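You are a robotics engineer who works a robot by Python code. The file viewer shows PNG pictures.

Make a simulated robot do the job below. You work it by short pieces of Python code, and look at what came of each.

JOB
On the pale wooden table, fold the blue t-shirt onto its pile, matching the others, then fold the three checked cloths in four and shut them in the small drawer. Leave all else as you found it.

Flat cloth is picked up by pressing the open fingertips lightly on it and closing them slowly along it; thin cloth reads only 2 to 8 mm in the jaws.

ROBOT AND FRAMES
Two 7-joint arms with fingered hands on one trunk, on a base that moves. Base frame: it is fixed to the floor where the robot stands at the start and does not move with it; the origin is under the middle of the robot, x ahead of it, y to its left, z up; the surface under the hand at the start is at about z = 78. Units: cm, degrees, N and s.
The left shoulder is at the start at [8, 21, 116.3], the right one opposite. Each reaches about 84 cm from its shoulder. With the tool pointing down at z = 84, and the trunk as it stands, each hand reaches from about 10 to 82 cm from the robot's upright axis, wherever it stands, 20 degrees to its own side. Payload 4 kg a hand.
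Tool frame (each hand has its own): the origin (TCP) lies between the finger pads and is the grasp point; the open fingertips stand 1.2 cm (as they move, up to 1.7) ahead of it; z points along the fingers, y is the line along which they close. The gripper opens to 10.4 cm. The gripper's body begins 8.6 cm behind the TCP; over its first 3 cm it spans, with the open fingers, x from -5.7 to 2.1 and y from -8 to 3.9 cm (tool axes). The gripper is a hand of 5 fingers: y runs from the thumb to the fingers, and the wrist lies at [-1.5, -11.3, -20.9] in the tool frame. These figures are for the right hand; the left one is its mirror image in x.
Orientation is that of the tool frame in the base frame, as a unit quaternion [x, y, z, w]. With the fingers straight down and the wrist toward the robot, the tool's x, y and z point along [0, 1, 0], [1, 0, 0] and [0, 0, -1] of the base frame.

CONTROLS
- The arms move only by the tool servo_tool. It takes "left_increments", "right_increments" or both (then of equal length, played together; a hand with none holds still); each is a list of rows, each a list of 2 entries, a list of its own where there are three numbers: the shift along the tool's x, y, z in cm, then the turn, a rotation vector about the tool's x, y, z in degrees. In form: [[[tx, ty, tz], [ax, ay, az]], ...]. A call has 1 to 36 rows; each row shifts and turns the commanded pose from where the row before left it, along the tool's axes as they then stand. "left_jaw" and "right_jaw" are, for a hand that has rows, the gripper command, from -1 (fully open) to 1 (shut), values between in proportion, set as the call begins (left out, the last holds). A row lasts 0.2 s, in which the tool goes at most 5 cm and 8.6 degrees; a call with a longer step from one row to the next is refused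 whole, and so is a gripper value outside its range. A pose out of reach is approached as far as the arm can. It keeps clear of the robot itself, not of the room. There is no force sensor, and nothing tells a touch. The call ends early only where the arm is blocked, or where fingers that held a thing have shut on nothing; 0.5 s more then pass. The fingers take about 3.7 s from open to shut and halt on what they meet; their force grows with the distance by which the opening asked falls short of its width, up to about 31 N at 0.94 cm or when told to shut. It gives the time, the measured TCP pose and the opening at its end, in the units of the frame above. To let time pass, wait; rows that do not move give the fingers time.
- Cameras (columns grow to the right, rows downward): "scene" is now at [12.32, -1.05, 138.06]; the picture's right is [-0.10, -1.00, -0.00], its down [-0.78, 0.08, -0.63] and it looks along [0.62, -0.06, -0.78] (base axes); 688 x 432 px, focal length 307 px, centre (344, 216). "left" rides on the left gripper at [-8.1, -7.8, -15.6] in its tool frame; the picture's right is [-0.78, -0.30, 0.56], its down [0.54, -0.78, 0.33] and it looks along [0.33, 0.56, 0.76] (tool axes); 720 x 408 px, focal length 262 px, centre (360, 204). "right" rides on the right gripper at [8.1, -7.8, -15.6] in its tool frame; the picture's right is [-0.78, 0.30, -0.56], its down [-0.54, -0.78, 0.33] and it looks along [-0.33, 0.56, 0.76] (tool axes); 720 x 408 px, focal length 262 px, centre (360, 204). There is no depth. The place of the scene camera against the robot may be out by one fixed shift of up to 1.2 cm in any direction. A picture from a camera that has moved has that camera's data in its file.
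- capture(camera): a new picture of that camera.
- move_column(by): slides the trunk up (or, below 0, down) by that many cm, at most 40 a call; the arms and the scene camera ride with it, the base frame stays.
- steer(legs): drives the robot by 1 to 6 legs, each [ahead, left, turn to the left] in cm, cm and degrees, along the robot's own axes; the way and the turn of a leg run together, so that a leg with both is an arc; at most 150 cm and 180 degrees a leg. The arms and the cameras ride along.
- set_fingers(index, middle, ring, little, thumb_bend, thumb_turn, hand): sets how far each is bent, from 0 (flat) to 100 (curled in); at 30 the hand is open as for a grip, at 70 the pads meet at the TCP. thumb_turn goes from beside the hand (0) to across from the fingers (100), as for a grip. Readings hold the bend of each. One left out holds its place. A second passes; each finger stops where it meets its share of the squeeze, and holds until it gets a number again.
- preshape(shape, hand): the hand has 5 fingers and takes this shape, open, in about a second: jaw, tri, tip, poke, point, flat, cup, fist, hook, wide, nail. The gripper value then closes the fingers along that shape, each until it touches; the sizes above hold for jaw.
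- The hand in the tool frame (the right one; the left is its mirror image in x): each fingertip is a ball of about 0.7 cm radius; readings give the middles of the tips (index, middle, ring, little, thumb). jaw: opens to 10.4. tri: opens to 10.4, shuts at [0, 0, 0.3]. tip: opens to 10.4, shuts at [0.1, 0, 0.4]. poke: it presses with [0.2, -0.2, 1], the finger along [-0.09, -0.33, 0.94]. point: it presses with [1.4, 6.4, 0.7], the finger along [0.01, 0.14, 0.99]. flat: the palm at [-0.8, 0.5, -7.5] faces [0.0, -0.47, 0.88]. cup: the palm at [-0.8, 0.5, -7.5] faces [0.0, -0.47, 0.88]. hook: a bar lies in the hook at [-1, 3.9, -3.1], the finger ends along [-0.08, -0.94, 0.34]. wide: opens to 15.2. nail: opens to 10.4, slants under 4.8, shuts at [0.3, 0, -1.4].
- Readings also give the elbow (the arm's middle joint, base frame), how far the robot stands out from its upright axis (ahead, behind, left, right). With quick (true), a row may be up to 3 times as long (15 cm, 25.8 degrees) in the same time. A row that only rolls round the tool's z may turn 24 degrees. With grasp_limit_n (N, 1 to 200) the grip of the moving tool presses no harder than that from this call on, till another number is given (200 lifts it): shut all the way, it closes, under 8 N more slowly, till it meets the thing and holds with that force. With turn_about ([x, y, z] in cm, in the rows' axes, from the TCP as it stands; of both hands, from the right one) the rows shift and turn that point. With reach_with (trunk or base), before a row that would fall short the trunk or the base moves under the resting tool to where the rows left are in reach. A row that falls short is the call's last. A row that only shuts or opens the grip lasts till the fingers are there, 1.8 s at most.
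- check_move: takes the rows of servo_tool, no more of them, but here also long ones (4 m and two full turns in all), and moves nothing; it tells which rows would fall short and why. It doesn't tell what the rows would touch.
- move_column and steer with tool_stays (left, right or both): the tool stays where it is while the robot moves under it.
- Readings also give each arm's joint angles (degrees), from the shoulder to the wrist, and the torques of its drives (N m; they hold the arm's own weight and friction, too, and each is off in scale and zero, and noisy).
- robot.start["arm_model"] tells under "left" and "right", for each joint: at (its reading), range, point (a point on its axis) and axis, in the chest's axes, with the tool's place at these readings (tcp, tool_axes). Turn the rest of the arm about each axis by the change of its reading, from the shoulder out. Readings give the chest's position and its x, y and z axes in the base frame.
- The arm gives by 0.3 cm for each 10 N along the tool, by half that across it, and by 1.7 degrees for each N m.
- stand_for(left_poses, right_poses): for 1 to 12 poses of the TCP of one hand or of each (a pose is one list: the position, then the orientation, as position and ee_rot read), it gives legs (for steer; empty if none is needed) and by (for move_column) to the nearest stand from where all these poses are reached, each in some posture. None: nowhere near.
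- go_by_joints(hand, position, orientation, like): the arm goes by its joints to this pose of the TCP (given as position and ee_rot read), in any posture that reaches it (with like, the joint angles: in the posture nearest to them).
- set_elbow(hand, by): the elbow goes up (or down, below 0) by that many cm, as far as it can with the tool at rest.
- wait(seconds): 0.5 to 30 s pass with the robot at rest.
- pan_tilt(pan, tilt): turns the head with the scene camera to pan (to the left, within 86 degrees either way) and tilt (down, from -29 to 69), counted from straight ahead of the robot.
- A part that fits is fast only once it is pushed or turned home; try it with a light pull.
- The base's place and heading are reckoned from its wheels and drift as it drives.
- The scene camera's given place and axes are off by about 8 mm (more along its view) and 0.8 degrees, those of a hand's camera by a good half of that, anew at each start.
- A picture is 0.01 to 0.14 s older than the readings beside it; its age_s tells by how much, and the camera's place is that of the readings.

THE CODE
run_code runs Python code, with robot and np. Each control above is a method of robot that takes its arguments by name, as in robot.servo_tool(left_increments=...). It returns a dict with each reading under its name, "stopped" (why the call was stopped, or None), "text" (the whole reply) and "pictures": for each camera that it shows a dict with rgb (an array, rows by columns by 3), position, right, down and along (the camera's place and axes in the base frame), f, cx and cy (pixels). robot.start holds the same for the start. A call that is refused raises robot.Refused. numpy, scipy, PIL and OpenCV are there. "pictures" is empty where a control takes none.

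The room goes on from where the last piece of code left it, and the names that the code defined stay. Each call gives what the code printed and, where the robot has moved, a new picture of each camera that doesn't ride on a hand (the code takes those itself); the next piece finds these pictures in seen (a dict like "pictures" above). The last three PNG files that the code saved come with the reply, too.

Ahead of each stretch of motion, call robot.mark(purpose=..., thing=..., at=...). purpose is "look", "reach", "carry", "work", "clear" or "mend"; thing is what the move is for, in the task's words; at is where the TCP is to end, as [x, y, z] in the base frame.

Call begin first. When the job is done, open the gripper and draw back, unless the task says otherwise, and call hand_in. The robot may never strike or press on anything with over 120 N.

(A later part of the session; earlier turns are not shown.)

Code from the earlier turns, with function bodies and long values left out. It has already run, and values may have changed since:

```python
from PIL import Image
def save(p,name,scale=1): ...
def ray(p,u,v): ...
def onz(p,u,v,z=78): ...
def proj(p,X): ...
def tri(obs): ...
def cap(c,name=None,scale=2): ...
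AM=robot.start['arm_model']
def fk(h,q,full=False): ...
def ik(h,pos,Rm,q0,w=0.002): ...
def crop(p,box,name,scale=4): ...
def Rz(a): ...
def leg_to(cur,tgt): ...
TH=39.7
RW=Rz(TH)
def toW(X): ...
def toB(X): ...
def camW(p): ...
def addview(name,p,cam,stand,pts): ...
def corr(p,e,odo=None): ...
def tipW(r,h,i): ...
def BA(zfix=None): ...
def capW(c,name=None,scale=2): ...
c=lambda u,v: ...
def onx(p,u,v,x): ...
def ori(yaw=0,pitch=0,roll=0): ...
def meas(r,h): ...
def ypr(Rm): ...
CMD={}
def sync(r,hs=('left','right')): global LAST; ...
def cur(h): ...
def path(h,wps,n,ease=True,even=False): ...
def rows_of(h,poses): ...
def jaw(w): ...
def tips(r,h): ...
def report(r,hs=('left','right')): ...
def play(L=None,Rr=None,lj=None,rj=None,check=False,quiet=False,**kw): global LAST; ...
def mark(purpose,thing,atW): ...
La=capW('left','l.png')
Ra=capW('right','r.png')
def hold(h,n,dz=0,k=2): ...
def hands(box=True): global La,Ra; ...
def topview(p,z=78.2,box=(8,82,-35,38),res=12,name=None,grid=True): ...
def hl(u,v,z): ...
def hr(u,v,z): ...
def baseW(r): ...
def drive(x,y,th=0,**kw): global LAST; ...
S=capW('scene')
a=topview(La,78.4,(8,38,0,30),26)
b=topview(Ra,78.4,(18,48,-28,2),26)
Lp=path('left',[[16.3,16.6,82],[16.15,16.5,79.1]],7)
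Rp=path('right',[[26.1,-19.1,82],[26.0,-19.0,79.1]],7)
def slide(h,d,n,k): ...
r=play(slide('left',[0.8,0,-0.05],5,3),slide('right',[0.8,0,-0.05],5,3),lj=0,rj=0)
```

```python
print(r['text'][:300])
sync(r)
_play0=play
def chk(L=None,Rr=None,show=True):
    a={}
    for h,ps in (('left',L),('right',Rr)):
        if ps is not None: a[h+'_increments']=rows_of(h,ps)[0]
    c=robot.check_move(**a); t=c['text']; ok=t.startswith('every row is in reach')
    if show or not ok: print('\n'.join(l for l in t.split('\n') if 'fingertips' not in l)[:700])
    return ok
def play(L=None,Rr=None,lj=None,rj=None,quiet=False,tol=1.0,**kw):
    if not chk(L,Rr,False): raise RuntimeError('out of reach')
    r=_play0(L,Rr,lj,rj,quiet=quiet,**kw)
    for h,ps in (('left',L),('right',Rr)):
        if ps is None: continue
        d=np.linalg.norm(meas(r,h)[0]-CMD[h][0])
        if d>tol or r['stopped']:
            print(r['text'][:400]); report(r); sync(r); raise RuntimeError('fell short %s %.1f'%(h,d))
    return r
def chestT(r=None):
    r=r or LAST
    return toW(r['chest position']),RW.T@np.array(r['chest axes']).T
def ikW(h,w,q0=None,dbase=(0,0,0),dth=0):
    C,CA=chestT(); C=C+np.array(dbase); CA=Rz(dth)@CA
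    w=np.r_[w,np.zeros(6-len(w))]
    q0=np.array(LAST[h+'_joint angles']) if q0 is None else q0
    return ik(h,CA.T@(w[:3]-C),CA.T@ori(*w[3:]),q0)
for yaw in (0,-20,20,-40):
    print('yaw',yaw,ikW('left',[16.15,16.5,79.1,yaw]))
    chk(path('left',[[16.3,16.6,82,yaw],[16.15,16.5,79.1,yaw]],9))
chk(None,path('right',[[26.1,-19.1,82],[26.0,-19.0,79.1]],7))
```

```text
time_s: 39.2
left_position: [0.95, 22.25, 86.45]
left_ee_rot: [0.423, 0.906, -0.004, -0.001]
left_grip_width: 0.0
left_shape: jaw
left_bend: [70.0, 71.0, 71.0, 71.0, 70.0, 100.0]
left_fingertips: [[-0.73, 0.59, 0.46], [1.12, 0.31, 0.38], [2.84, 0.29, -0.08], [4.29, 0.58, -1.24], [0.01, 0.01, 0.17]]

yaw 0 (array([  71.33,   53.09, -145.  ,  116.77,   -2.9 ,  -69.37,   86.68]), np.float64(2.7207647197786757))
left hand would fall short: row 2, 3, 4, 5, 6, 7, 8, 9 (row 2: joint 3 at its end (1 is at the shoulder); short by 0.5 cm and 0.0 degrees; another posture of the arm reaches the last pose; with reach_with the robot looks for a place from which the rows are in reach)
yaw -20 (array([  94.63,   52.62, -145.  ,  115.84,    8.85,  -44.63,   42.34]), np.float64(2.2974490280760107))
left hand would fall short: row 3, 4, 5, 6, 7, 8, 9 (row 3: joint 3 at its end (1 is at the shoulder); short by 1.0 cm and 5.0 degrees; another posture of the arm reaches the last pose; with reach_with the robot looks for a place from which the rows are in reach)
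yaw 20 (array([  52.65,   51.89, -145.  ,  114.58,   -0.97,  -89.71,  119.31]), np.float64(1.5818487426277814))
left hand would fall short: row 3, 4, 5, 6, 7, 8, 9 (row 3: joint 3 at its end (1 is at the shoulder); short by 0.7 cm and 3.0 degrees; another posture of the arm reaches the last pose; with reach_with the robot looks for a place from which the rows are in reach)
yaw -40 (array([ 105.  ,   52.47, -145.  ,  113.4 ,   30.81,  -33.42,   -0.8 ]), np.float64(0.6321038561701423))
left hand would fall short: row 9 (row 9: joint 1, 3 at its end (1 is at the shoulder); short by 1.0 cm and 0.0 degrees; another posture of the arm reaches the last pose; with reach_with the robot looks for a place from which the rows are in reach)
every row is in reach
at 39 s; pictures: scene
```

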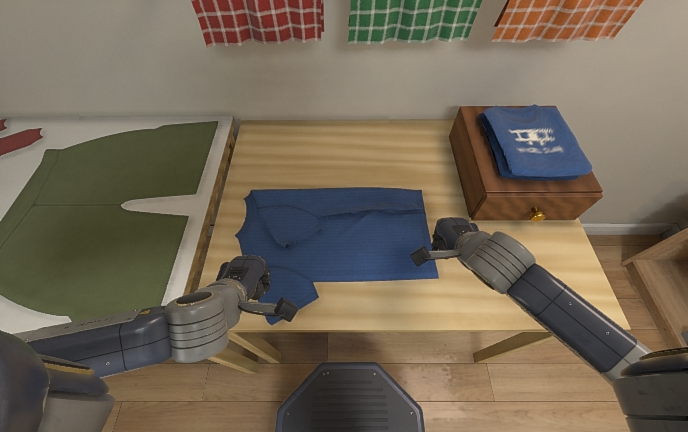

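```python
RG=np.array(AM['left']['range'])
def family(h,w,dbase=(0,0,0),dth=0,N=25,seed=0):
    rs=np.random.RandomState(seed);out=[]
    for i in range(N):
        q0=np.array([rs.uniform(-20,100),rs.uniform(-30,90),rs.uniform(-140,0),rs.uniform(30,130),rs.uniform(-60,90),rs.uniform(-100,-20),rs.uniform(-60,100)])
        q,e=ikW(h,w,q0,dbase,dth)
        if e<0.1: out.append((np.min(np.minimum(q-RG[:,0],RG[:,1]-q)),q))
    out.sort(key=lambda a:-a[0]); return out
for db in [(0,0,0),(0,0,-8),(-7,0,0),(-7,0,-5),(-4,-4,0),(-8,-4,0)]:
    print(db,'cont',ikW('left',[16.15,16.5,79.1],None,db))
    for m,q in family('left',[16.15,16.5,79.1],db,N=12)[:2]: print('   ',round(m),q)
```

```text
(0, 0, 0) cont (array([  71.33,   53.09, -145.  ,  116.77,   -2.9 ,  -69.37,   86.68]), np.float64(2.7207647197786757))
    26 [  4.15 -39.95  -8.75 117.09  -9.25 -40.7    5.59]
    25 [ 11.57 -40.8  -11.42 117.08  -6.58 -40.03  -1.86]
(0, 0, -8) cont (array([  71.47,   61.63, -145.  ,  132.27,   -4.4 ,  -76.44,   90.82]), np.float64(0.9131332088086318))
    15 [ 37.59 -48.1  -24.56 132.4   -3.31 -52.8  -25.14]
    15 [ 18.53 -42.81 -17.57 132.4   -7.66 -54.21  -7.1 ]
(-7, 0, 0) cont (array([  72.7 ,   52.24, -140.63,  110.62,   -7.43,  -60.22,   85.42]), np.float64(0.0002785411466999082))
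    36 [ 32.57 -28.21 -25.93 110.6   -5.32 -48.51 -11.22]
    36 [ 19.68 -25.79 -18.81 110.6   -6.43 -49.16  -2.87]
(-7, 0, -5) cont (array([  71.98,   56.54, -135.91,  119.58,   -1.13,  -66.15,   82.13]), np.float64(0.00043675328106881754))
    27 [ 35.94 -28.28 -30.64 119.56  -7.3  -58.21 -11.33]
    27 [ 21.59 -25.07 -21.98 119.56  -7.44 -59.13  -3.01]
(-4, -4, 0) cont (array([  94.42,   51.6 , -145.  ,  113.91,   -5.99,  -52.31,   68.6 ]), np.float64(0.736342638790551))
    33 [ 16.71 -31.11  -6.42 114.07   5.52 -47.03 -14.87]
    33 [ 30.19 -32.34 -13.24 114.07   7.41 -47.85 -24.56]
(-8, -4, 0) cont (array([  75.86,   58.74, -140.75,  109.73,   -4.86,  -52.6 ,   85.38]), np.float64(0.00046838407541503974))
    37 [ 26.68 -23.22 -15.2  109.71   3.55 -51.34 -16.04]
    37 [ 41.18 -25.35 -23.98 109.71   4.1  -51.76 -24.08]
at 39 s; pictures: none, as the robot has not moved
```

```python
for db in [(-6.5,0,0),(-5,0,-6),(-4,0,-8),(0,0,-12),(0,0,-14)]:
    print(db,'start',ikW('left',[16.15,16.5,79.1],None,db))
    for p in (-20,-30,-40): print('   end',p,ikW('left',[45.4,16.5,81.6,0,p],np.array([20,62,-85,40,45,-40,35.]),db))
```

```text
(-6.5, 0, 0) start (array([  73.43,   52.23, -141.73,  111.19,   -8.33,  -60.49,   85.9 ]), np.float64(0.00026141993406086976))
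   end -20 (array([ 13.13,  63.92, -78.1 ,  31.2 ,  59.89, -57.82,  21.28]), np.float64(0.0011846942105495507))
   end -30 (array([ -1.17,  68.81, -66.83,   4.  ,  64.64, -62.46,   5.36]), np.float64(0.40081206778538275))
   end -40 (array([ -1.01,  69.22, -66.33,   4.  ,  64.73, -66.52,   5.38]), np.float64(2.785350223680421))
(-5, 0, -6) start (array([  74.64,   57.08, -139.36,  123.73,   -3.65,  -68.43,   83.13]), np.float64(0.00028125868737907336))
   end -20 (array([ 21.02,  67.96, -80.92,  47.43,  59.59, -66.54,  28.43]), np.float64(0.0004474550297182994))
   end -30 (array([ 10.8 ,  70.52, -74.15,  28.11,  64.92, -73.41,  16.97]), np.float64(0.001566401262504732))
   end -40 (array([ -1.11,  74.56, -66.19,   4.  ,  65.31, -76.88,   4.91]), np.float64(0.8850701432540553))
(-4, 0, -8) start (array([  75.48,   58.43, -139.21,  128.28,   -2.86,  -71.47,   82.65]), np.float64(0.00033625754758563945))
   end -20 (array([ 23.8 ,  69.33, -81.64,  53.32,  59.79, -69.49,  30.99]), np.float64(0.0003964573768886828))
   end -30 (array([ 14.82,  71.37, -75.95,  36.27,  65.29, -76.55,  20.84]), np.float64(0.0010027225380298027))
   end -40 (array([ -1.17,  76.24, -66.18,   4.  ,  65.53, -80.83,   4.77]), np.float64(0.03886411914986477))
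(0, 0, -12) start (array([  79.06,   60.51, -144.34,  139.36,   -6.24,  -79.11,   83.68]), np.float64(0.0003872162638822135))
   end -20 (array([ 31.43,  71.94, -83.67,  69.44,  60.43, -75.98,  38.33]), np.float64(0.0005956159021453769))
   end -30 (array([ 24.54,  73.15, -79.67,  56.17,  66.78, -82.96,  30.42]), np.float64(0.0005003432124517725))
   end -40 (array([ 15.92,  74.36, -75.  ,  39.18,  69.72, -89.91,  21.6 ]), np.float64(0.0008984892044939312))
(0, 0, -14) start (array([  78.11,   61.14, -140.26,  142.58,   -2.49,  -82.22,   81.95]), np.float64(0.000626089619778654))
   end -20 (array([ 31.56,  73.93, -82.5 ,  70.5 ,  61.86, -78.13,  38.49]), np.float64(0.0006103207475276954))
   end -30 (array([ 24.81,  75.07, -78.86,  57.27,  67.86, -85.09,  30.84]), np.float64(0.0005184742267682488))
   end -40 (array([ 16.47,  76.16, -74.63,  40.62,  70.54, -92.05,  22.31]), np.float64(0.0008527033004132776))
at 39 s; pictures: none, as the robot has not moved
```

```python
mark('mend','blue t-shirt, near sleeve and hem corner',[16.15,16.5,79.2])
r=drive(-18.8,-0.4,0,tool_stays='both')
report(r)
La=capW('left');Ra=capW('right')
a=topview(La,78.4,(8,38,0,30),26);b=topview(Ra,78.4,(18,48,-28,2),26)
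Image.fromarray(np.hstack([a,b])).save('t2.png')
Lp=path('left',[[16.3,16.6,82],[16.15,16.5,79.1]],8)
Rp=path('right',[[26.1,-19.1,82],[26.0,-19.0,79.1]],8)
chk(Lp,Rp)
```

```text
base [-19.    -0.06   0.3 ] None
t 41.4 stopped None
left [18.7  17.72 86.43] [ 0.25 -0.46 -0.09] dev [0. 0. 0.] w 0.0 bend [70.0, 71.0, 71.0, 71.0, 70.0, 100.0] 
   q [71.1, 60.6, -129.0, 120.8, 7.2, -65.4, 78.0] tq [0.2, 6.88, 2.77, 4.35, -0.78, 0.24, 0.02] elb [ -3.7   46.69 112.7 ] 
   tipz [86.05 86.05 86.5  87.66 86.21]
right [ 27.53 -19.47  85.24] [-0.01 -0.11 -0.3 ] dev [0. 0. 0.] w 0.0 bend [70.0, 71.0, 71.0, 71.0, 71.0, 100.0] 
   q [73.8, 37.6, -104.2, 105.0, 12.7, -64.4, 41.3] tq [1.24, 4.65, 2.77, 7.54, -0.44, 0.51, -0.04] elb [ -7.27 -39.64 102.8 ] 
   tipz [84.86 84.82 85.24 86.44 85.  ]
every row is in reach
at 41 s; pictures: scene, t2.png
```

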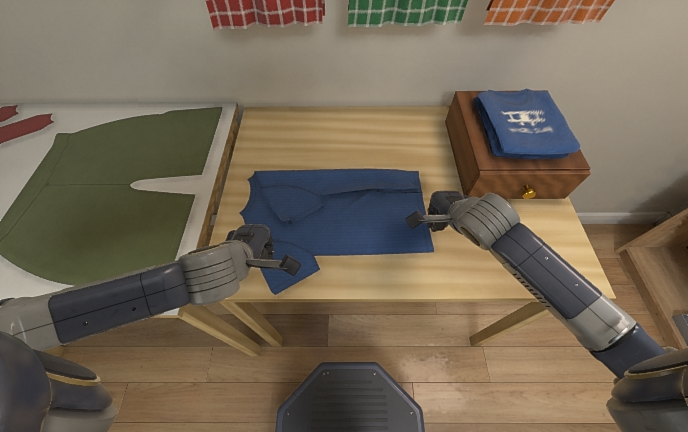

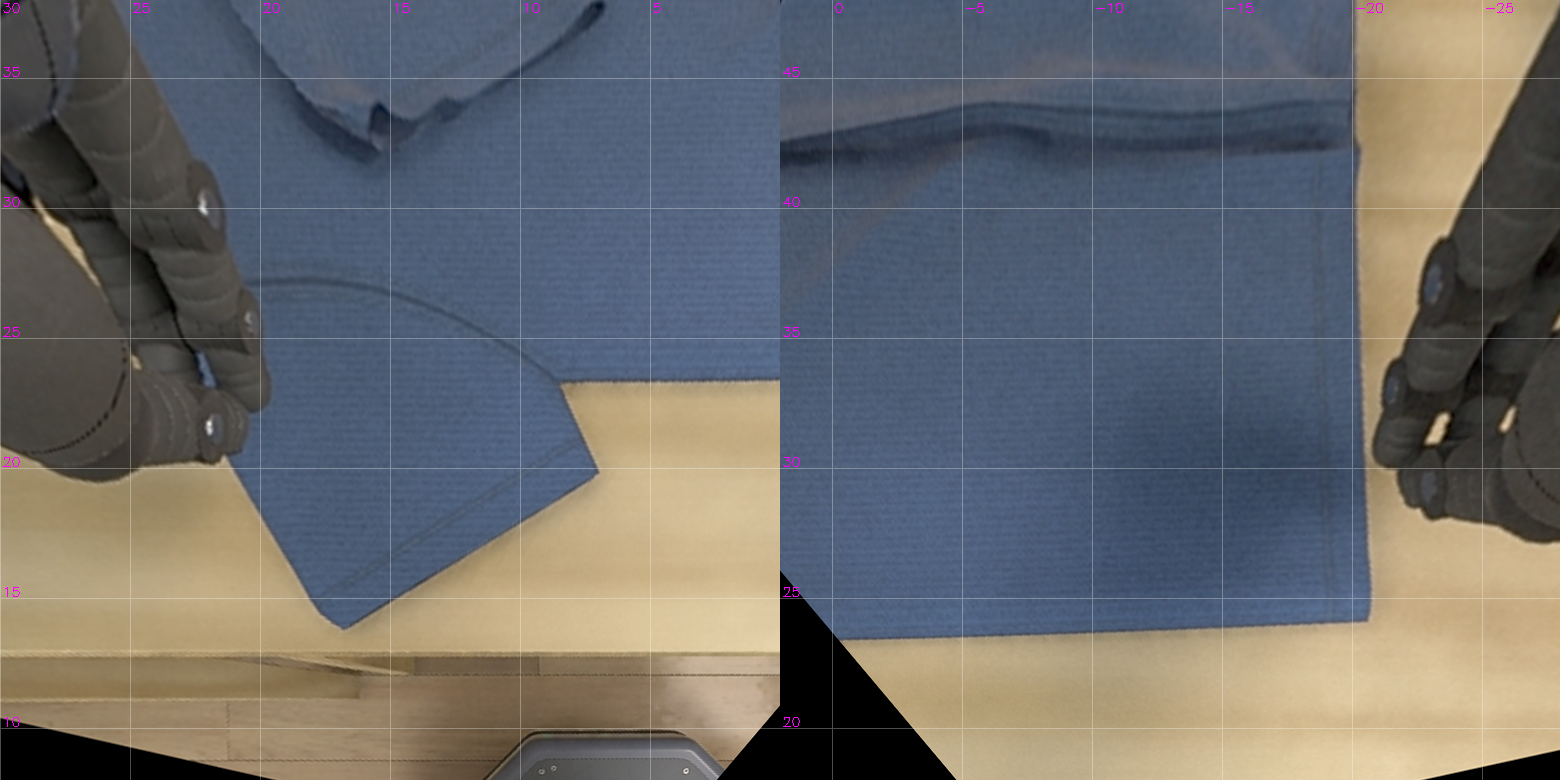

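```python
mark('reach','blue t-shirt, near sleeve and hem corner',[16.1,16.5,79.2])
Lp=path('left',[[16.3,16.6,82],[16.05,16.5,79.1]],8)
Rp=path('right',[[26.1,-19.1,82],[25.9,-19.0,79.1]],8)
r=play(Lp,Rp,lj=1.7,rj=1.7)
assert r['left_grip_width']>1.3 and meas(r,'left')[0][2]<79.6
hands();Image.open('h.png').save('h0.png')
mark('work','blue t-shirt, fold the near side in',[45.4,16.5,81.6])
r=play(slide('left',[0.8,0,-0.05],5,3),slide('right',[0.8,0,-0.05],5,3),lj=0,rj=0)
hands()
```

```text
t 43.5 stopped None
left [16.02 16.44 79.36] [-0.27  0.2  -0.16] dev [-0.03 -0.06  0.26] w 1.58 bend [64.0, 64.0, 64.0, 63.0, 64.0, 100.0] 
   q [74.5, 52.2, -141.8, 111.7, -8.6, -60.0, 85.0] tq [-0.88, 5.73, 1.61, 3.29, -0.14, 0.09, -0.06] elb [ -5.53  44.96 109.2 ] 
   tipz [78.94 78.9  79.28 80.54 79.03]
right [ 25.87 -19.05  79.33] [-0.01  0.16  0.2 ] dev [-0.03 -0.05  0.23] w 1.68 bend [64.0, 64.0, 64.0, 63.0, 64.0, 100.0] 
   q [81.0, 33.7, -115.0, 98.4, 5.4, -54.3, 44.1] tq [0.26, 3.41, 2.09, 6.04, -0.11, 0.18, -0.1] elb [ -9.71 -38.52 101.8 ] 
   tipz [78.9  78.97 79.36 80.62 79.02]
t 45.0 stopped None
left [16.8  16.45 79.3 ] [-0.27  0.1  -0.21] dev [-0.05 -0.05  0.25] w 0.0 bend [70.0, 72.0, 72.0, 72.0, 70.0, 100.0] 
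   q [73.3, 52.1, -139.9, 110.7, -7.0, -59.6, 84.0] tq [0.1, 5.01, 1.47, 2.52, -0.44, 0.15, 0.0] elb [ -5.09  44.86 109.1 ] 
   tipz [78.99 79.03 79.29 80.44 78.95]
right [ 26.67 -18.89  79.27] [0.14 0.11 0.3 ] dev [-0.03  0.11  0.22] w 0.0 bend [70.0, 72.0, 72.0, 72.0, 70.0, 100.0] 
   q [78.5, 33.3, -112.3, 97.0, 6.3, -54.3, 43.4] tq [1.92, 4.1, 1.95, 5.08, -0.26, 0.01, -0.15] elb [ -9.02 -38.31 101.6 ] 
   tipz [78.87 78.96 79.33 80.46 79.03]
at 45 s; pictures: scene, h0.png, h.png
```

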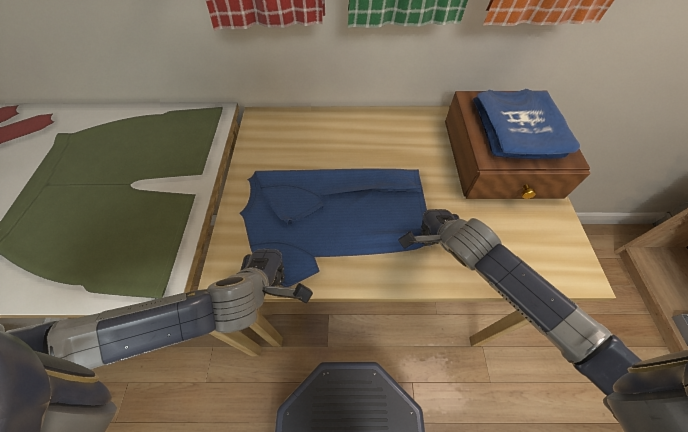

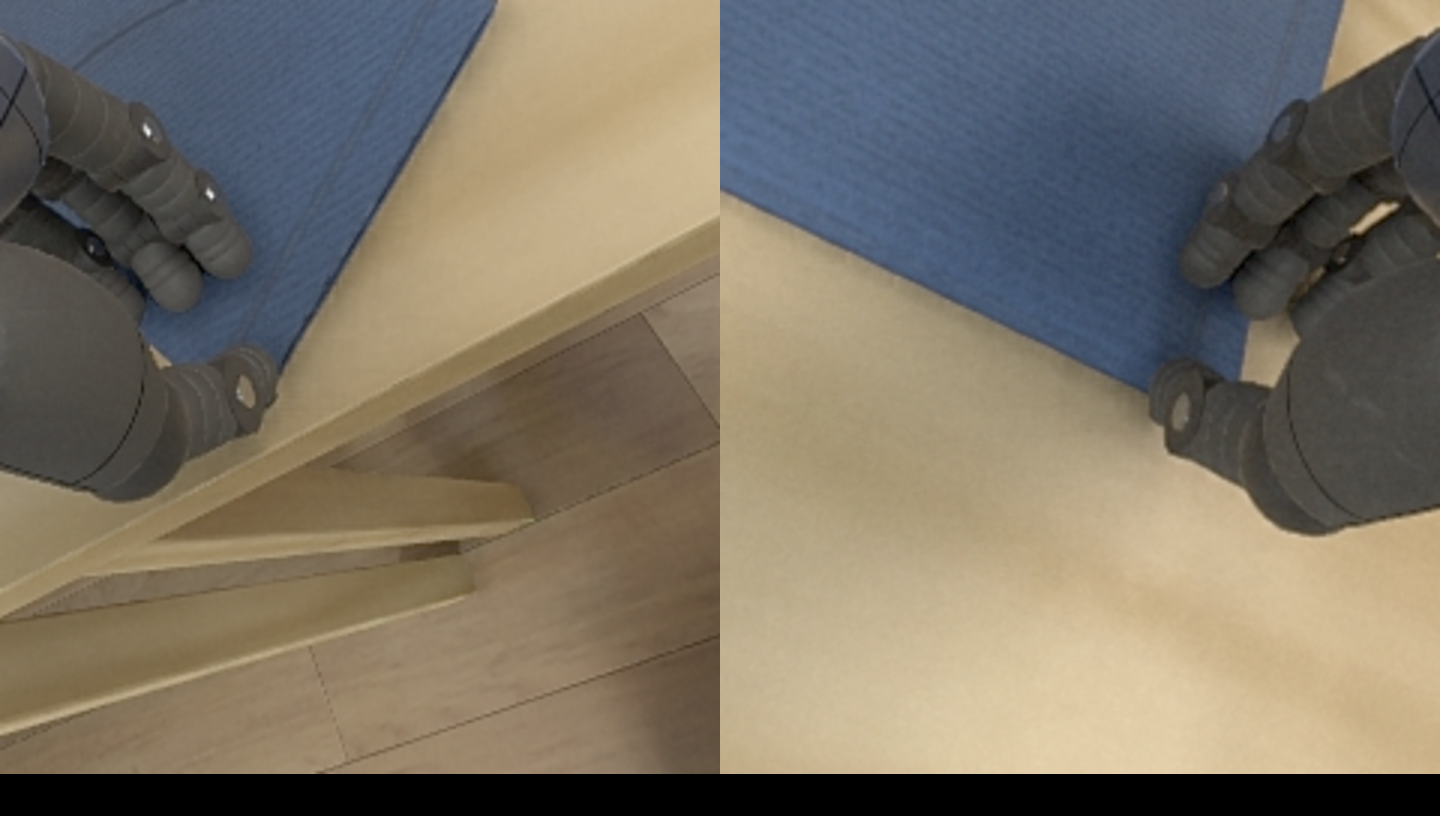

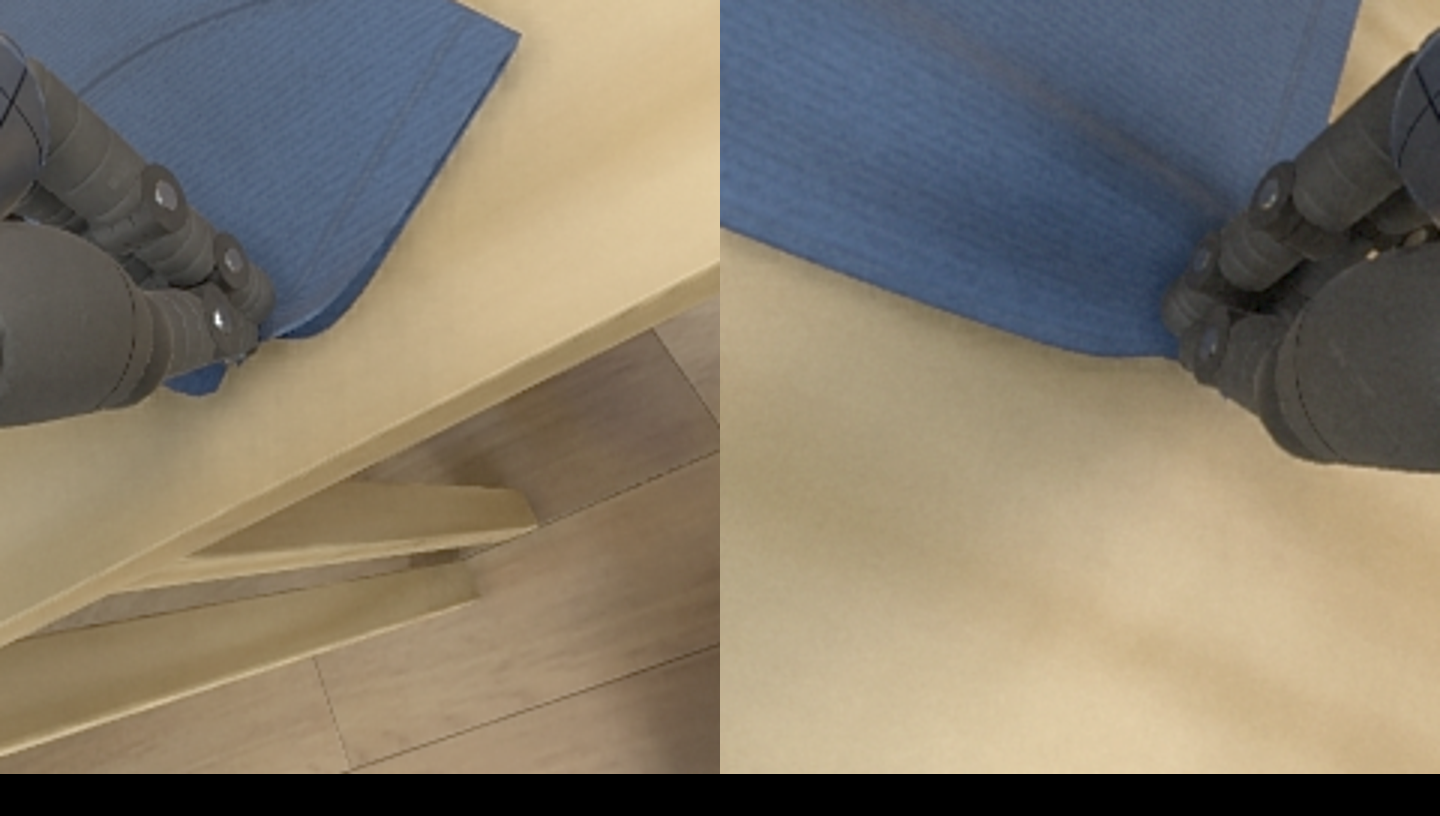

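```python
r=play(path('left',[[18,16.5,82.2,0,-2],[20.5,16.5,85,0,-5]],5),path('right',[[27.1,-19,80.6,0,-3],[27.8,-19,81.8,0,-8]],5))
hands()
S=capW('scene'); topview(S,box=(5,70,-35,38),name='t.png');
```

```text
t 46.8 stopped None
left [20.52 16.53 85.08] [-0.17 -4.72 -0.2 ] dev [0.02 0.03 0.08] w 0.0 bend [69.0, 71.0, 71.0, 71.0, 70.0, 100.0] 
   q [64.5, 59.1, -122.5, 114.5, 16.0, -65.8, 73.7] tq [0.08, 6.52, 3.23, 3.81, -0.68, 0.45, 0.06] elb [ -1.08  45.3  111.8 ] 
   tipz [84.53 84.76 84.92 86.27 84.88]
right [ 27.81 -18.99  81.82] [-0.01 -7.85 -0.01] dev [0.01 0.01 0.02] w 0.0 bend [68.0, 71.0, 71.0, 71.0, 70.0, 100.0] 
   q [65.2, 37.3, -97.9, 96.0, 19.1, -66.3, 38.7] tq [1.32, 5.48, 2.77, 7.48, -0.35, 0.51, -0.04] elb [ -4.73 -38.62 102.6 ] 
   tipz [81.23 81.47 81.76 82.93 81.71]
at 47 s; pictures: scene, h.png, t.png
```

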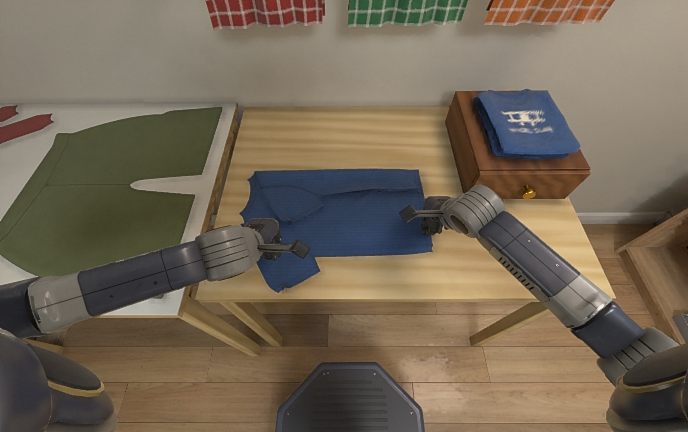

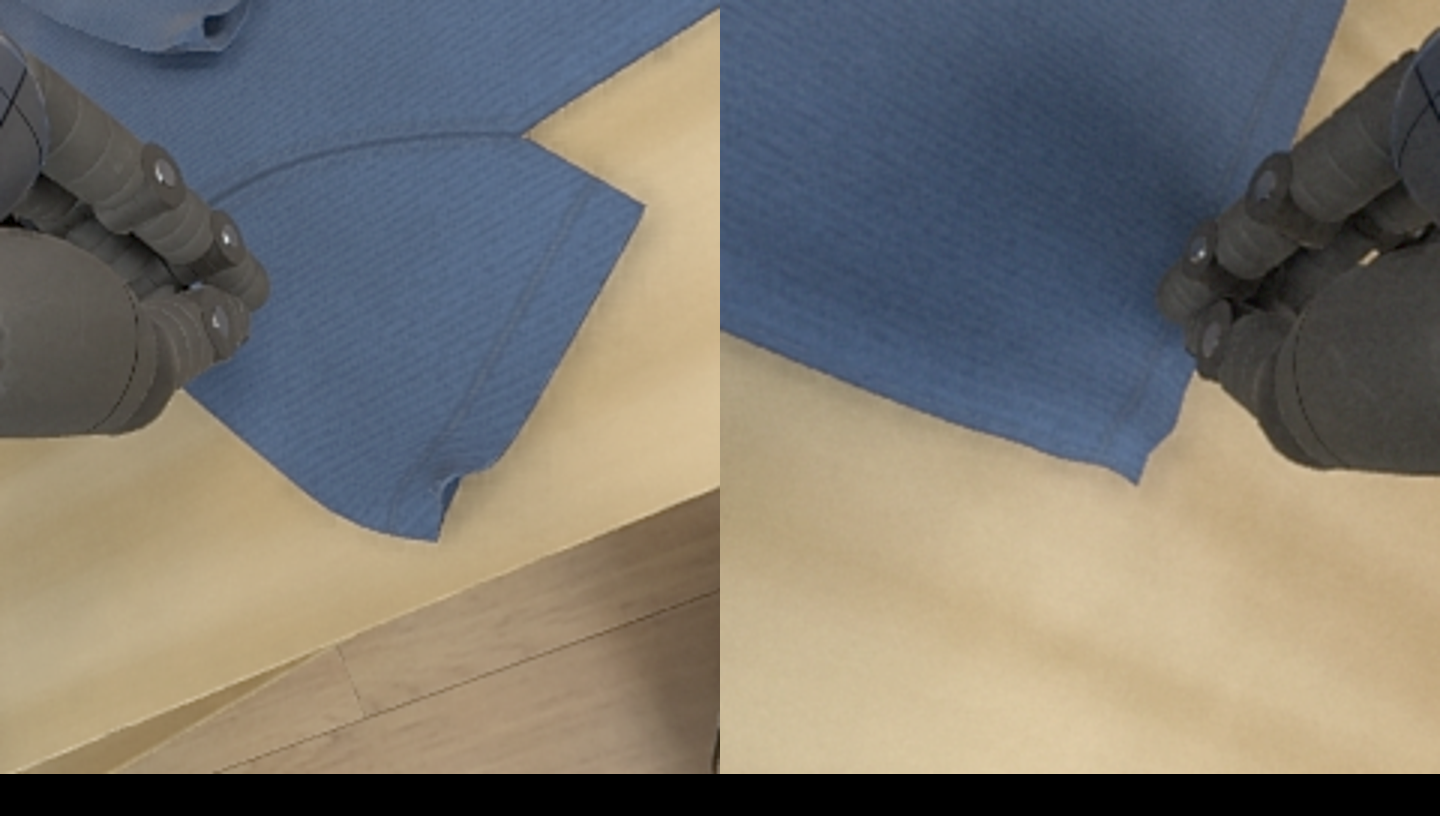

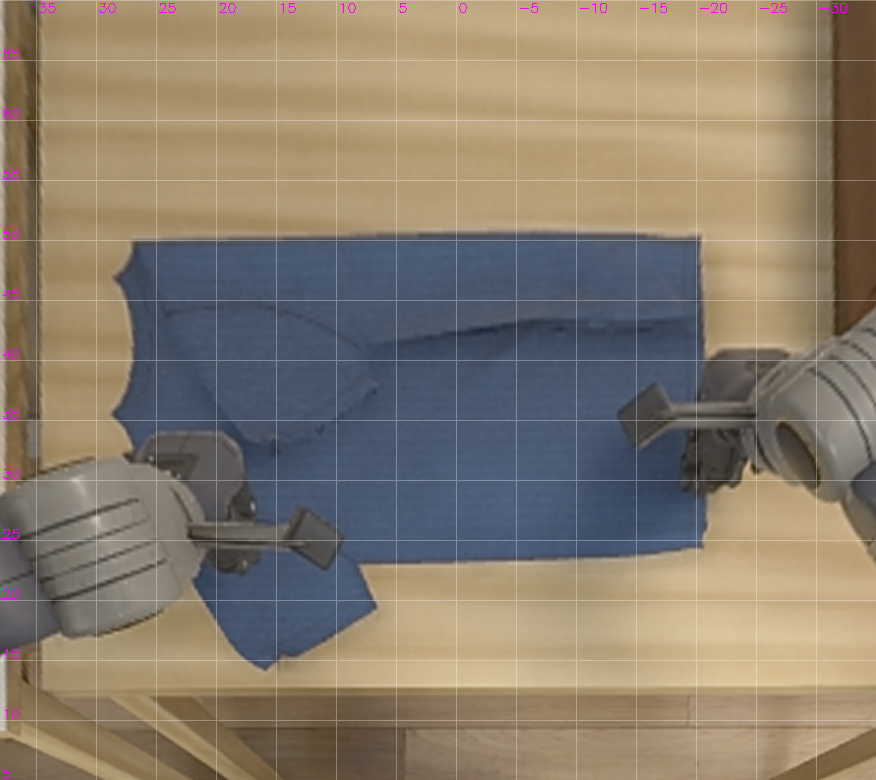

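```python
print(hl(438,540,78.4),hr(1138,484,78.4),hr(1000,440,78.4),hr(1190,380,78.4))
tl=hl(438,540,78.4);tr=hr(1138,484,78.4)
mark('mend','blue t-shirt, near sleeve and hem corner',[17.2,16.1,79.2])
Lp=path('left',[[17.8,16.2,82.5],[tl[0]+0.6+2.4,tl[1]+0.0,79.05]],8)
Rp=path('right',[[27.1,-18.8,81.2],[tr[0]+0.15+2.4,tr[1]+1.7,79.05]],8)
r=play(Lp,Rp,lj=3.4,rj=3.4)
hands();Image.open('h.png').save('h0.png')
mark('work','blue t-shirt, fold the near side in',[44,16.1,81.6])
r=play(slide('left',[1.3,0,-0.05],7,6),slide('right',[1.3,0,-0.05],7,6),lj=0,rj=0)
print(r['left_fingertips'],r['right_fingertips'])
hands()
S=capW('scene'); topview(S,box=(5,70,-35,38),name='t.png');
```

```text
[14.28 16.07 78.4 ] [ 24.14 -20.29  78.4 ] [ 23.7  -16.52  78.4 ] [ 27.07 -20.53  78.4 ]
t 49.2 stopped None
left [17.28 16.   79.35] [-0.11  0.56 -0.12] dev [-0.   -0.07  0.3 ] w 3.4 bend [57.0, 57.0, 57.0, 57.0, 57.0, 100.0] 
   q [71.6, 51.6, -138.9, 110.1, -6.9, -60.3, 84.6] tq [-1.36, 4.45, 0.96, 2.72, 0.12, 0.42, -0.02] elb [ -4.49  44.49 108.9 ] 
   tipz [78.97 78.97 79.34 80.55 79.06]
right [ 26.69 -18.61  79.34] [-0.01  0.51 -0.01] dev [-0.   -0.02  0.29] w 3.37 bend [57.0, 57.0, 57.0, 57.0, 57.0, 100.0] 
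   q [78.7, 32.2, -112.2, 97.1, 5.0, -54.8, 43.2] tq [1.03, 2.98, 1.35, 5.72, 0.0, 0.08, -0.07] elb [ -9.22 -37.76 101.3 ] 
   tipz [78.85 78.93 79.36 80.49 79.01]
t 51.1 stopped None
left [18.61 16.01 79.37] [-0.27  0.2  -0.16] dev [ 0.03 -0.07  0.37] w 0.0 bend [70.0, 71.0, 72.0, 72.0, 70.0, 100.0] 
   q [69.8, 51.8, -135.9, 108.6, -4.1, -59.5, 82.9] tq [-0.34, 4.87, 1.1, 2.05, -0.21, 0.0, 0.0] elb [ -3.76  44.27 108.8 ] 
   tipz [78.89 78.98 79.31 80.6  79.05]
right [ 28.06 -18.54  79.34] [-0.01  0.46  0.09] dev [0.07 0.05 0.34] w 0.0 bend [70.0, 70.0, 72.0, 72.0, 70.0, 100.0] 
   q [74.3, 31.9, -107.5, 94.8, 6.3, -54.9, 42.0] tq [0.86, 3.84, 1.22, 4.77, 0.09, 0.12, -0.11] elb [ -8.04 -37.44 101.1 ] 
   tipz [78.99 78.94 79.3  80.55 78.89]
[[-0.63, 0.31, 0.48], [1.08, 0.32, 0.39], [2.82, -0.03, 0.05], [4.28, 0.19, -1.24], [0.01, -1.14, 0.32]] [[0.76, 0.23, 0.35], [-1.14, 0.55, 0.4], [-2.81, 0.02, 0.04], [-4.2, 0.23, -1.21], [0.06, -1.16, 0.44]]
at 52 s; pictures: scene, h0.png, h.png, t.png
```

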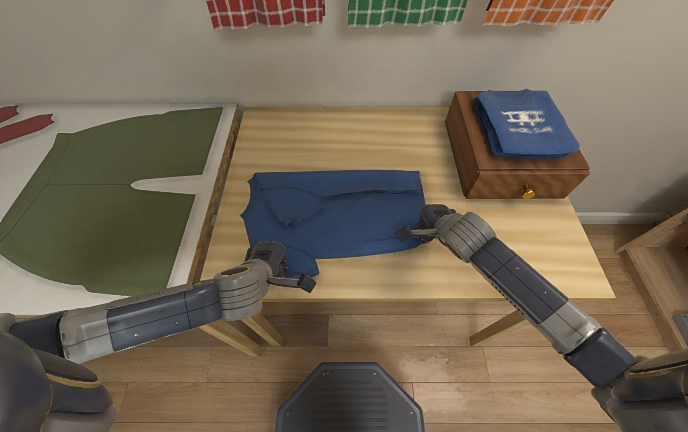

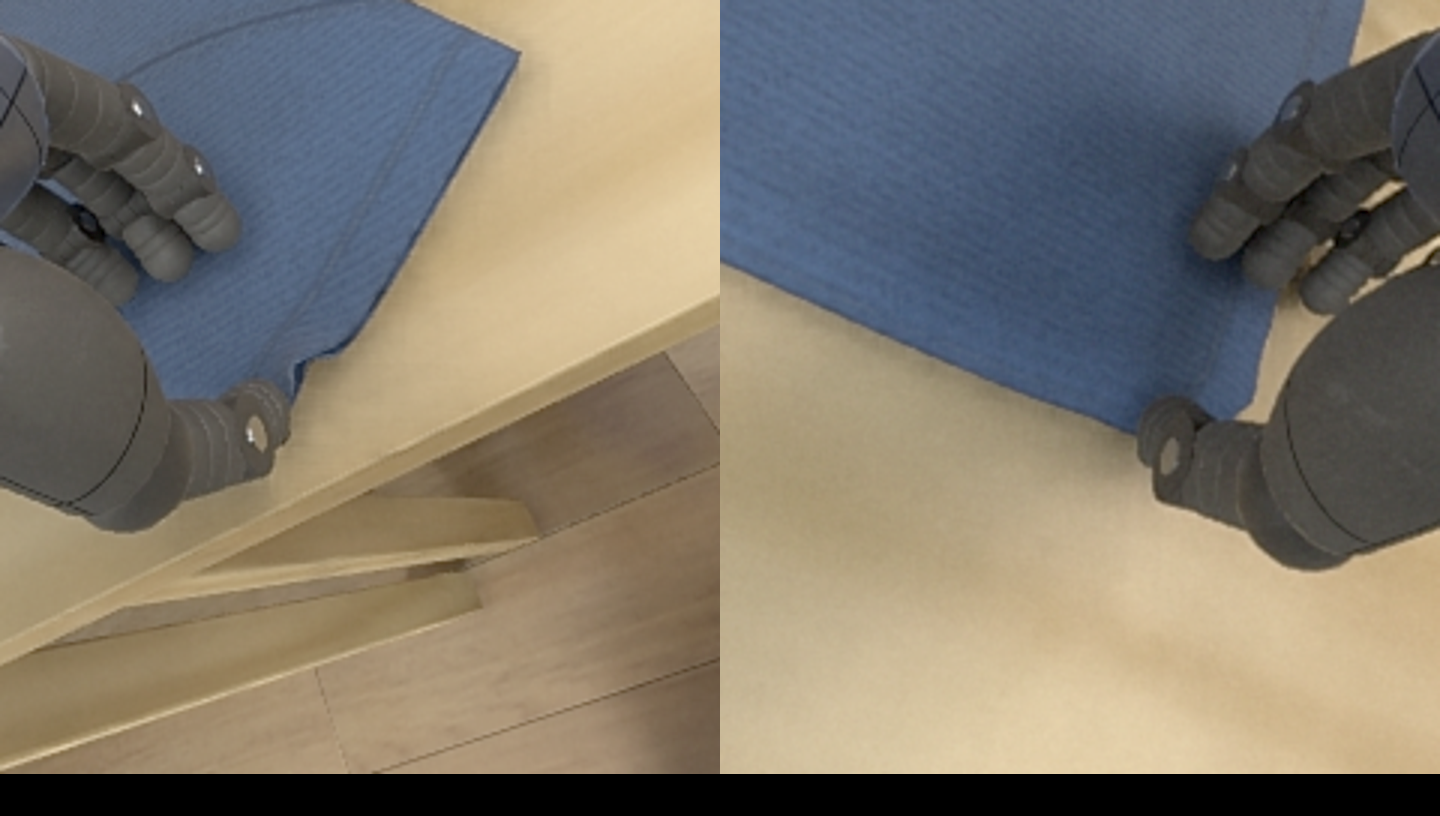

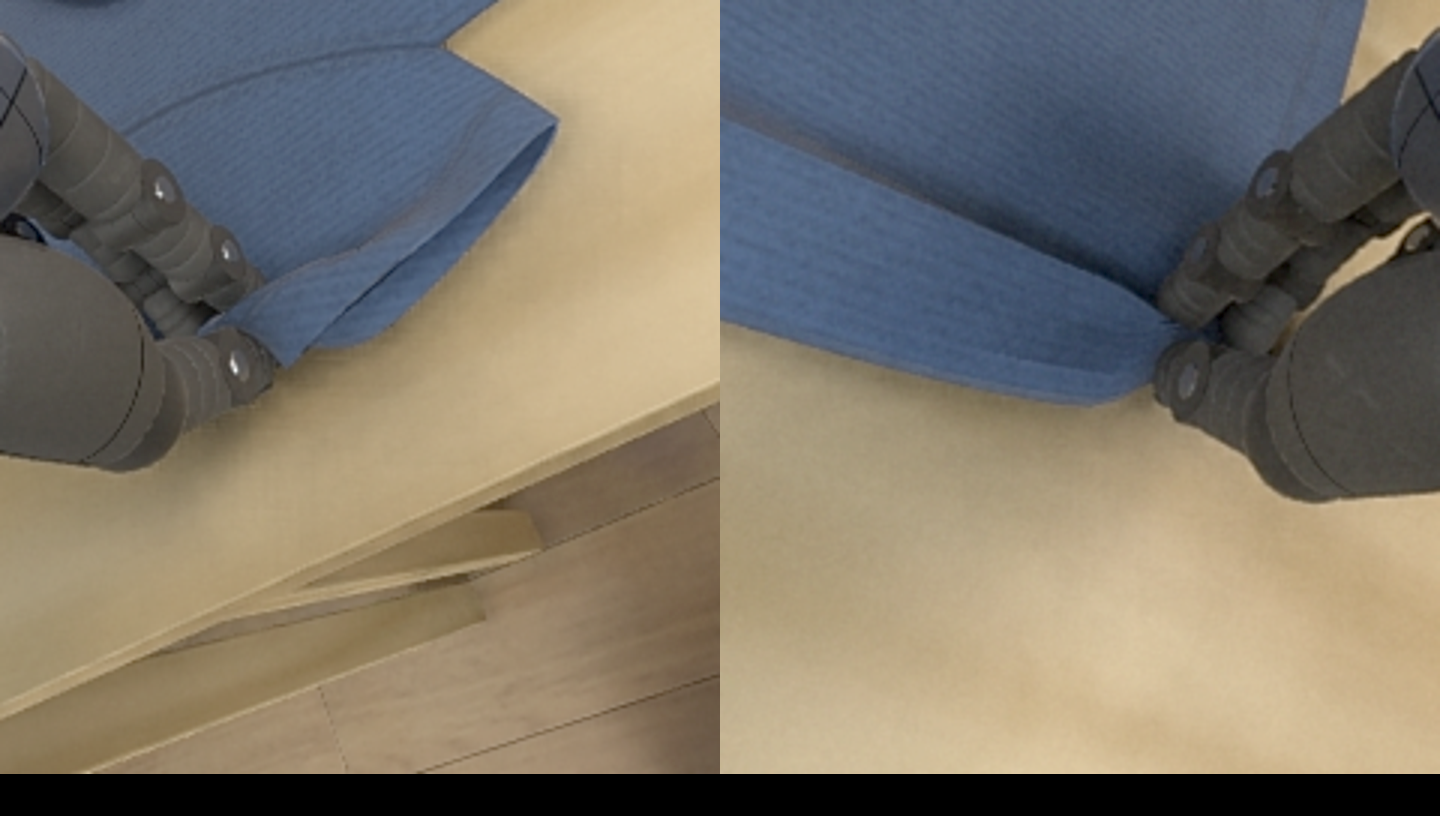

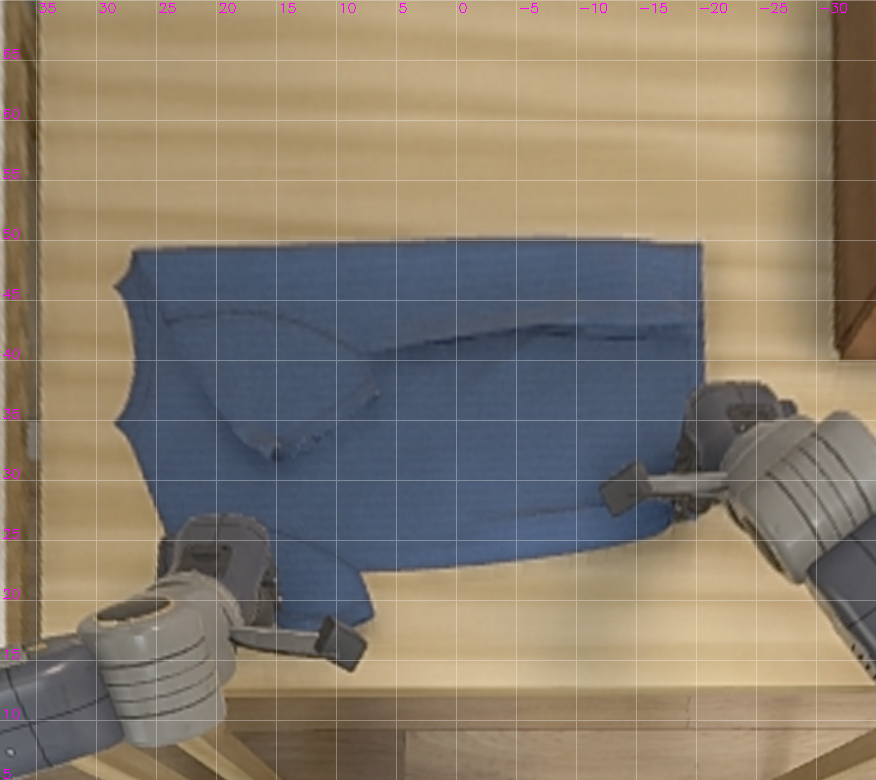

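```python
Lp=path('left',[[20.3,16.1,83,0,-3],[24.5,16.1,87,0,-8],[30.5,16.1,88.8,0,-15],[37,16.1,86.5,0,-22],[41.7,16.1,81.8,0,-26]],17,even=True)
Rp=path('right',[[28.3,-18.6,81,0,-4],[29.3,-18.6,82.4,0,-11],[31.2,-18.6,83.1,0,-19],[33.2,-18.6,82.6,0,-27],[34.4,-18.6,81.3,0,-32]],17,even=True)
r=play(Lp,Rp)
hands()
S=capW('scene'); topview(S,box=(5,70,-35,38),name='t.png');
```

```text
t 58.3 stopped None
left [41.68 16.   81.83] [ -0.3  -25.86  -0.21] dev [-0.02 -0.1   0.03] w 0.0 bend [69.0, 71.0, 72.0, 72.0, 70.0, 100.0] 
   q [17.6, 66.2, -88.4, 39.6, 68.2, -62.5, 25.8] tq [-0.3, 15.09, 2.79, 0.99, -0.18, 0.51, -0.05] elb [ 14.72  31.14 114.1 ] 
   tipz [81.31 81.32 81.79 82.85 81.95]
right [ 34.42 -18.59  81.3 ] [  0.28 -31.89   0.25] dev [0.02 0.01 0.  ] w 0.0 bend [68.0, 71.0, 72.0, 72.0, 71.0, 100.0] 
   q [29.3, 53.4, -73.6, 57.3, 48.8, -77.7, 25.6] tq [0.89, 12.12, 3.16, 5.23, -0.11, 0.17, -0.11] elb [  9.15 -34.42 107.9 ] 
   tipz [80.62 80.94 81.25 82.15 81.38]
at 58 s; pictures: scene, h.png, t.png
```

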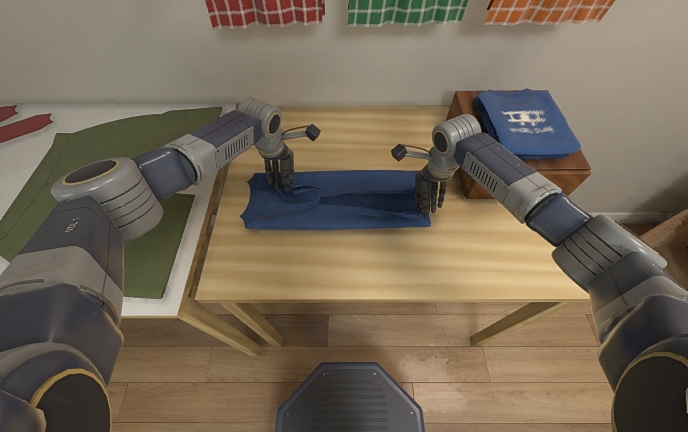

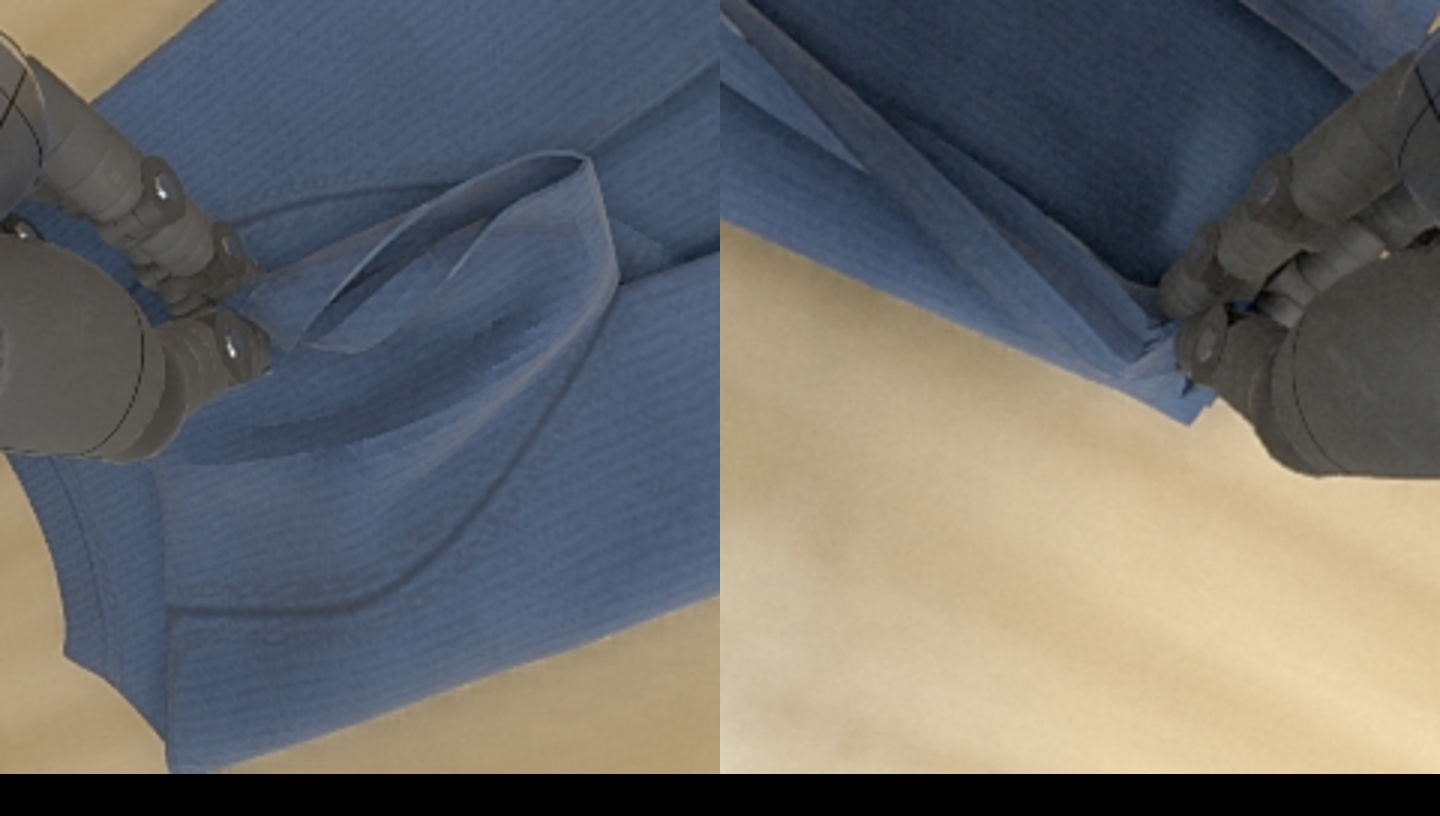

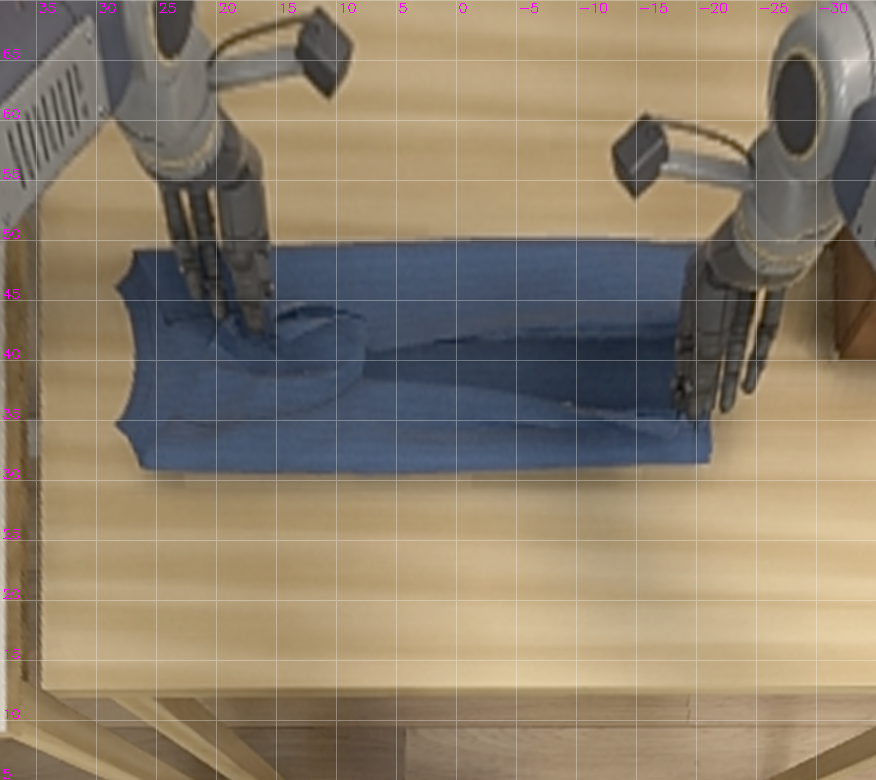

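```python
mark('clear','blue t-shirt',[47.5,16.1,85])
Lp=path('left',[[43,16.1,81.5,0,-14],[45.5,16.1,81.0,0,-3],[47.8,16.1,81.0,0,0],[48.6,16.1,85,0,0]],16,even=True,ease=False)
Rp=path('right',[[35.7,-18.6,81.1,0,-17],[38,-18.6,80.5,0,-4],[40.3,-18.6,80.4,0,0],[41.3,-18.8,84.5,0,0]],16,even=True,ease=False)
r=play(Lp,Rp,lj=3.6,rj=3.6)
hands()
S=capW('scene'); topview(S,78.7,box=(5,70,-35,38),name='t.png');
a=topview(La,78.8,(26,56,2,32),26);b=topview(Ra,78.8,(26,56,-28,2),26)
Image.fromarray(np.hstack([a,b])).save('t2.png')
```

```text
t 62.1 stopped None
left [48.62 16.06 85.06] [ 0.14 -0.1   0.21] dev [ 0.02 -0.04  0.06] w 3.7 bend [56.0, 56.0, 57.0, 56.0, 56.0, 100.0] 
   q [24.5, 66.5, -94.2, 52.8, 45.5, -43.6, 46.8] tq [-0.59, 14.86, 4.09, 1.48, -0.33, 0.7, -0.02] elb [ 13.37  34.21 114.4 ] 
   tipz [84.63 84.63 85.08 86.29 84.74]
right [ 41.32 -18.77  84.5 ] [0.25 0.01 0.26] dev [0.02 0.03 0.  ] w 3.7 bend [56.0, 56.0, 56.0, 56.0, 55.0, 100.0] 
   q [41.0, 47.0, -78.8, 74.5, 24.6, -56.0, 37.2] tq [0.25, 10.52, 3.64, 6.03, -0.28, 0.61, -0.07] elb [  4.48 -36.78 105.6 ] 
   tipz [84.07 84.03 84.37 85.65 84.19]
at 62 s; pictures: scene, h.png, t.png, t2.png
```

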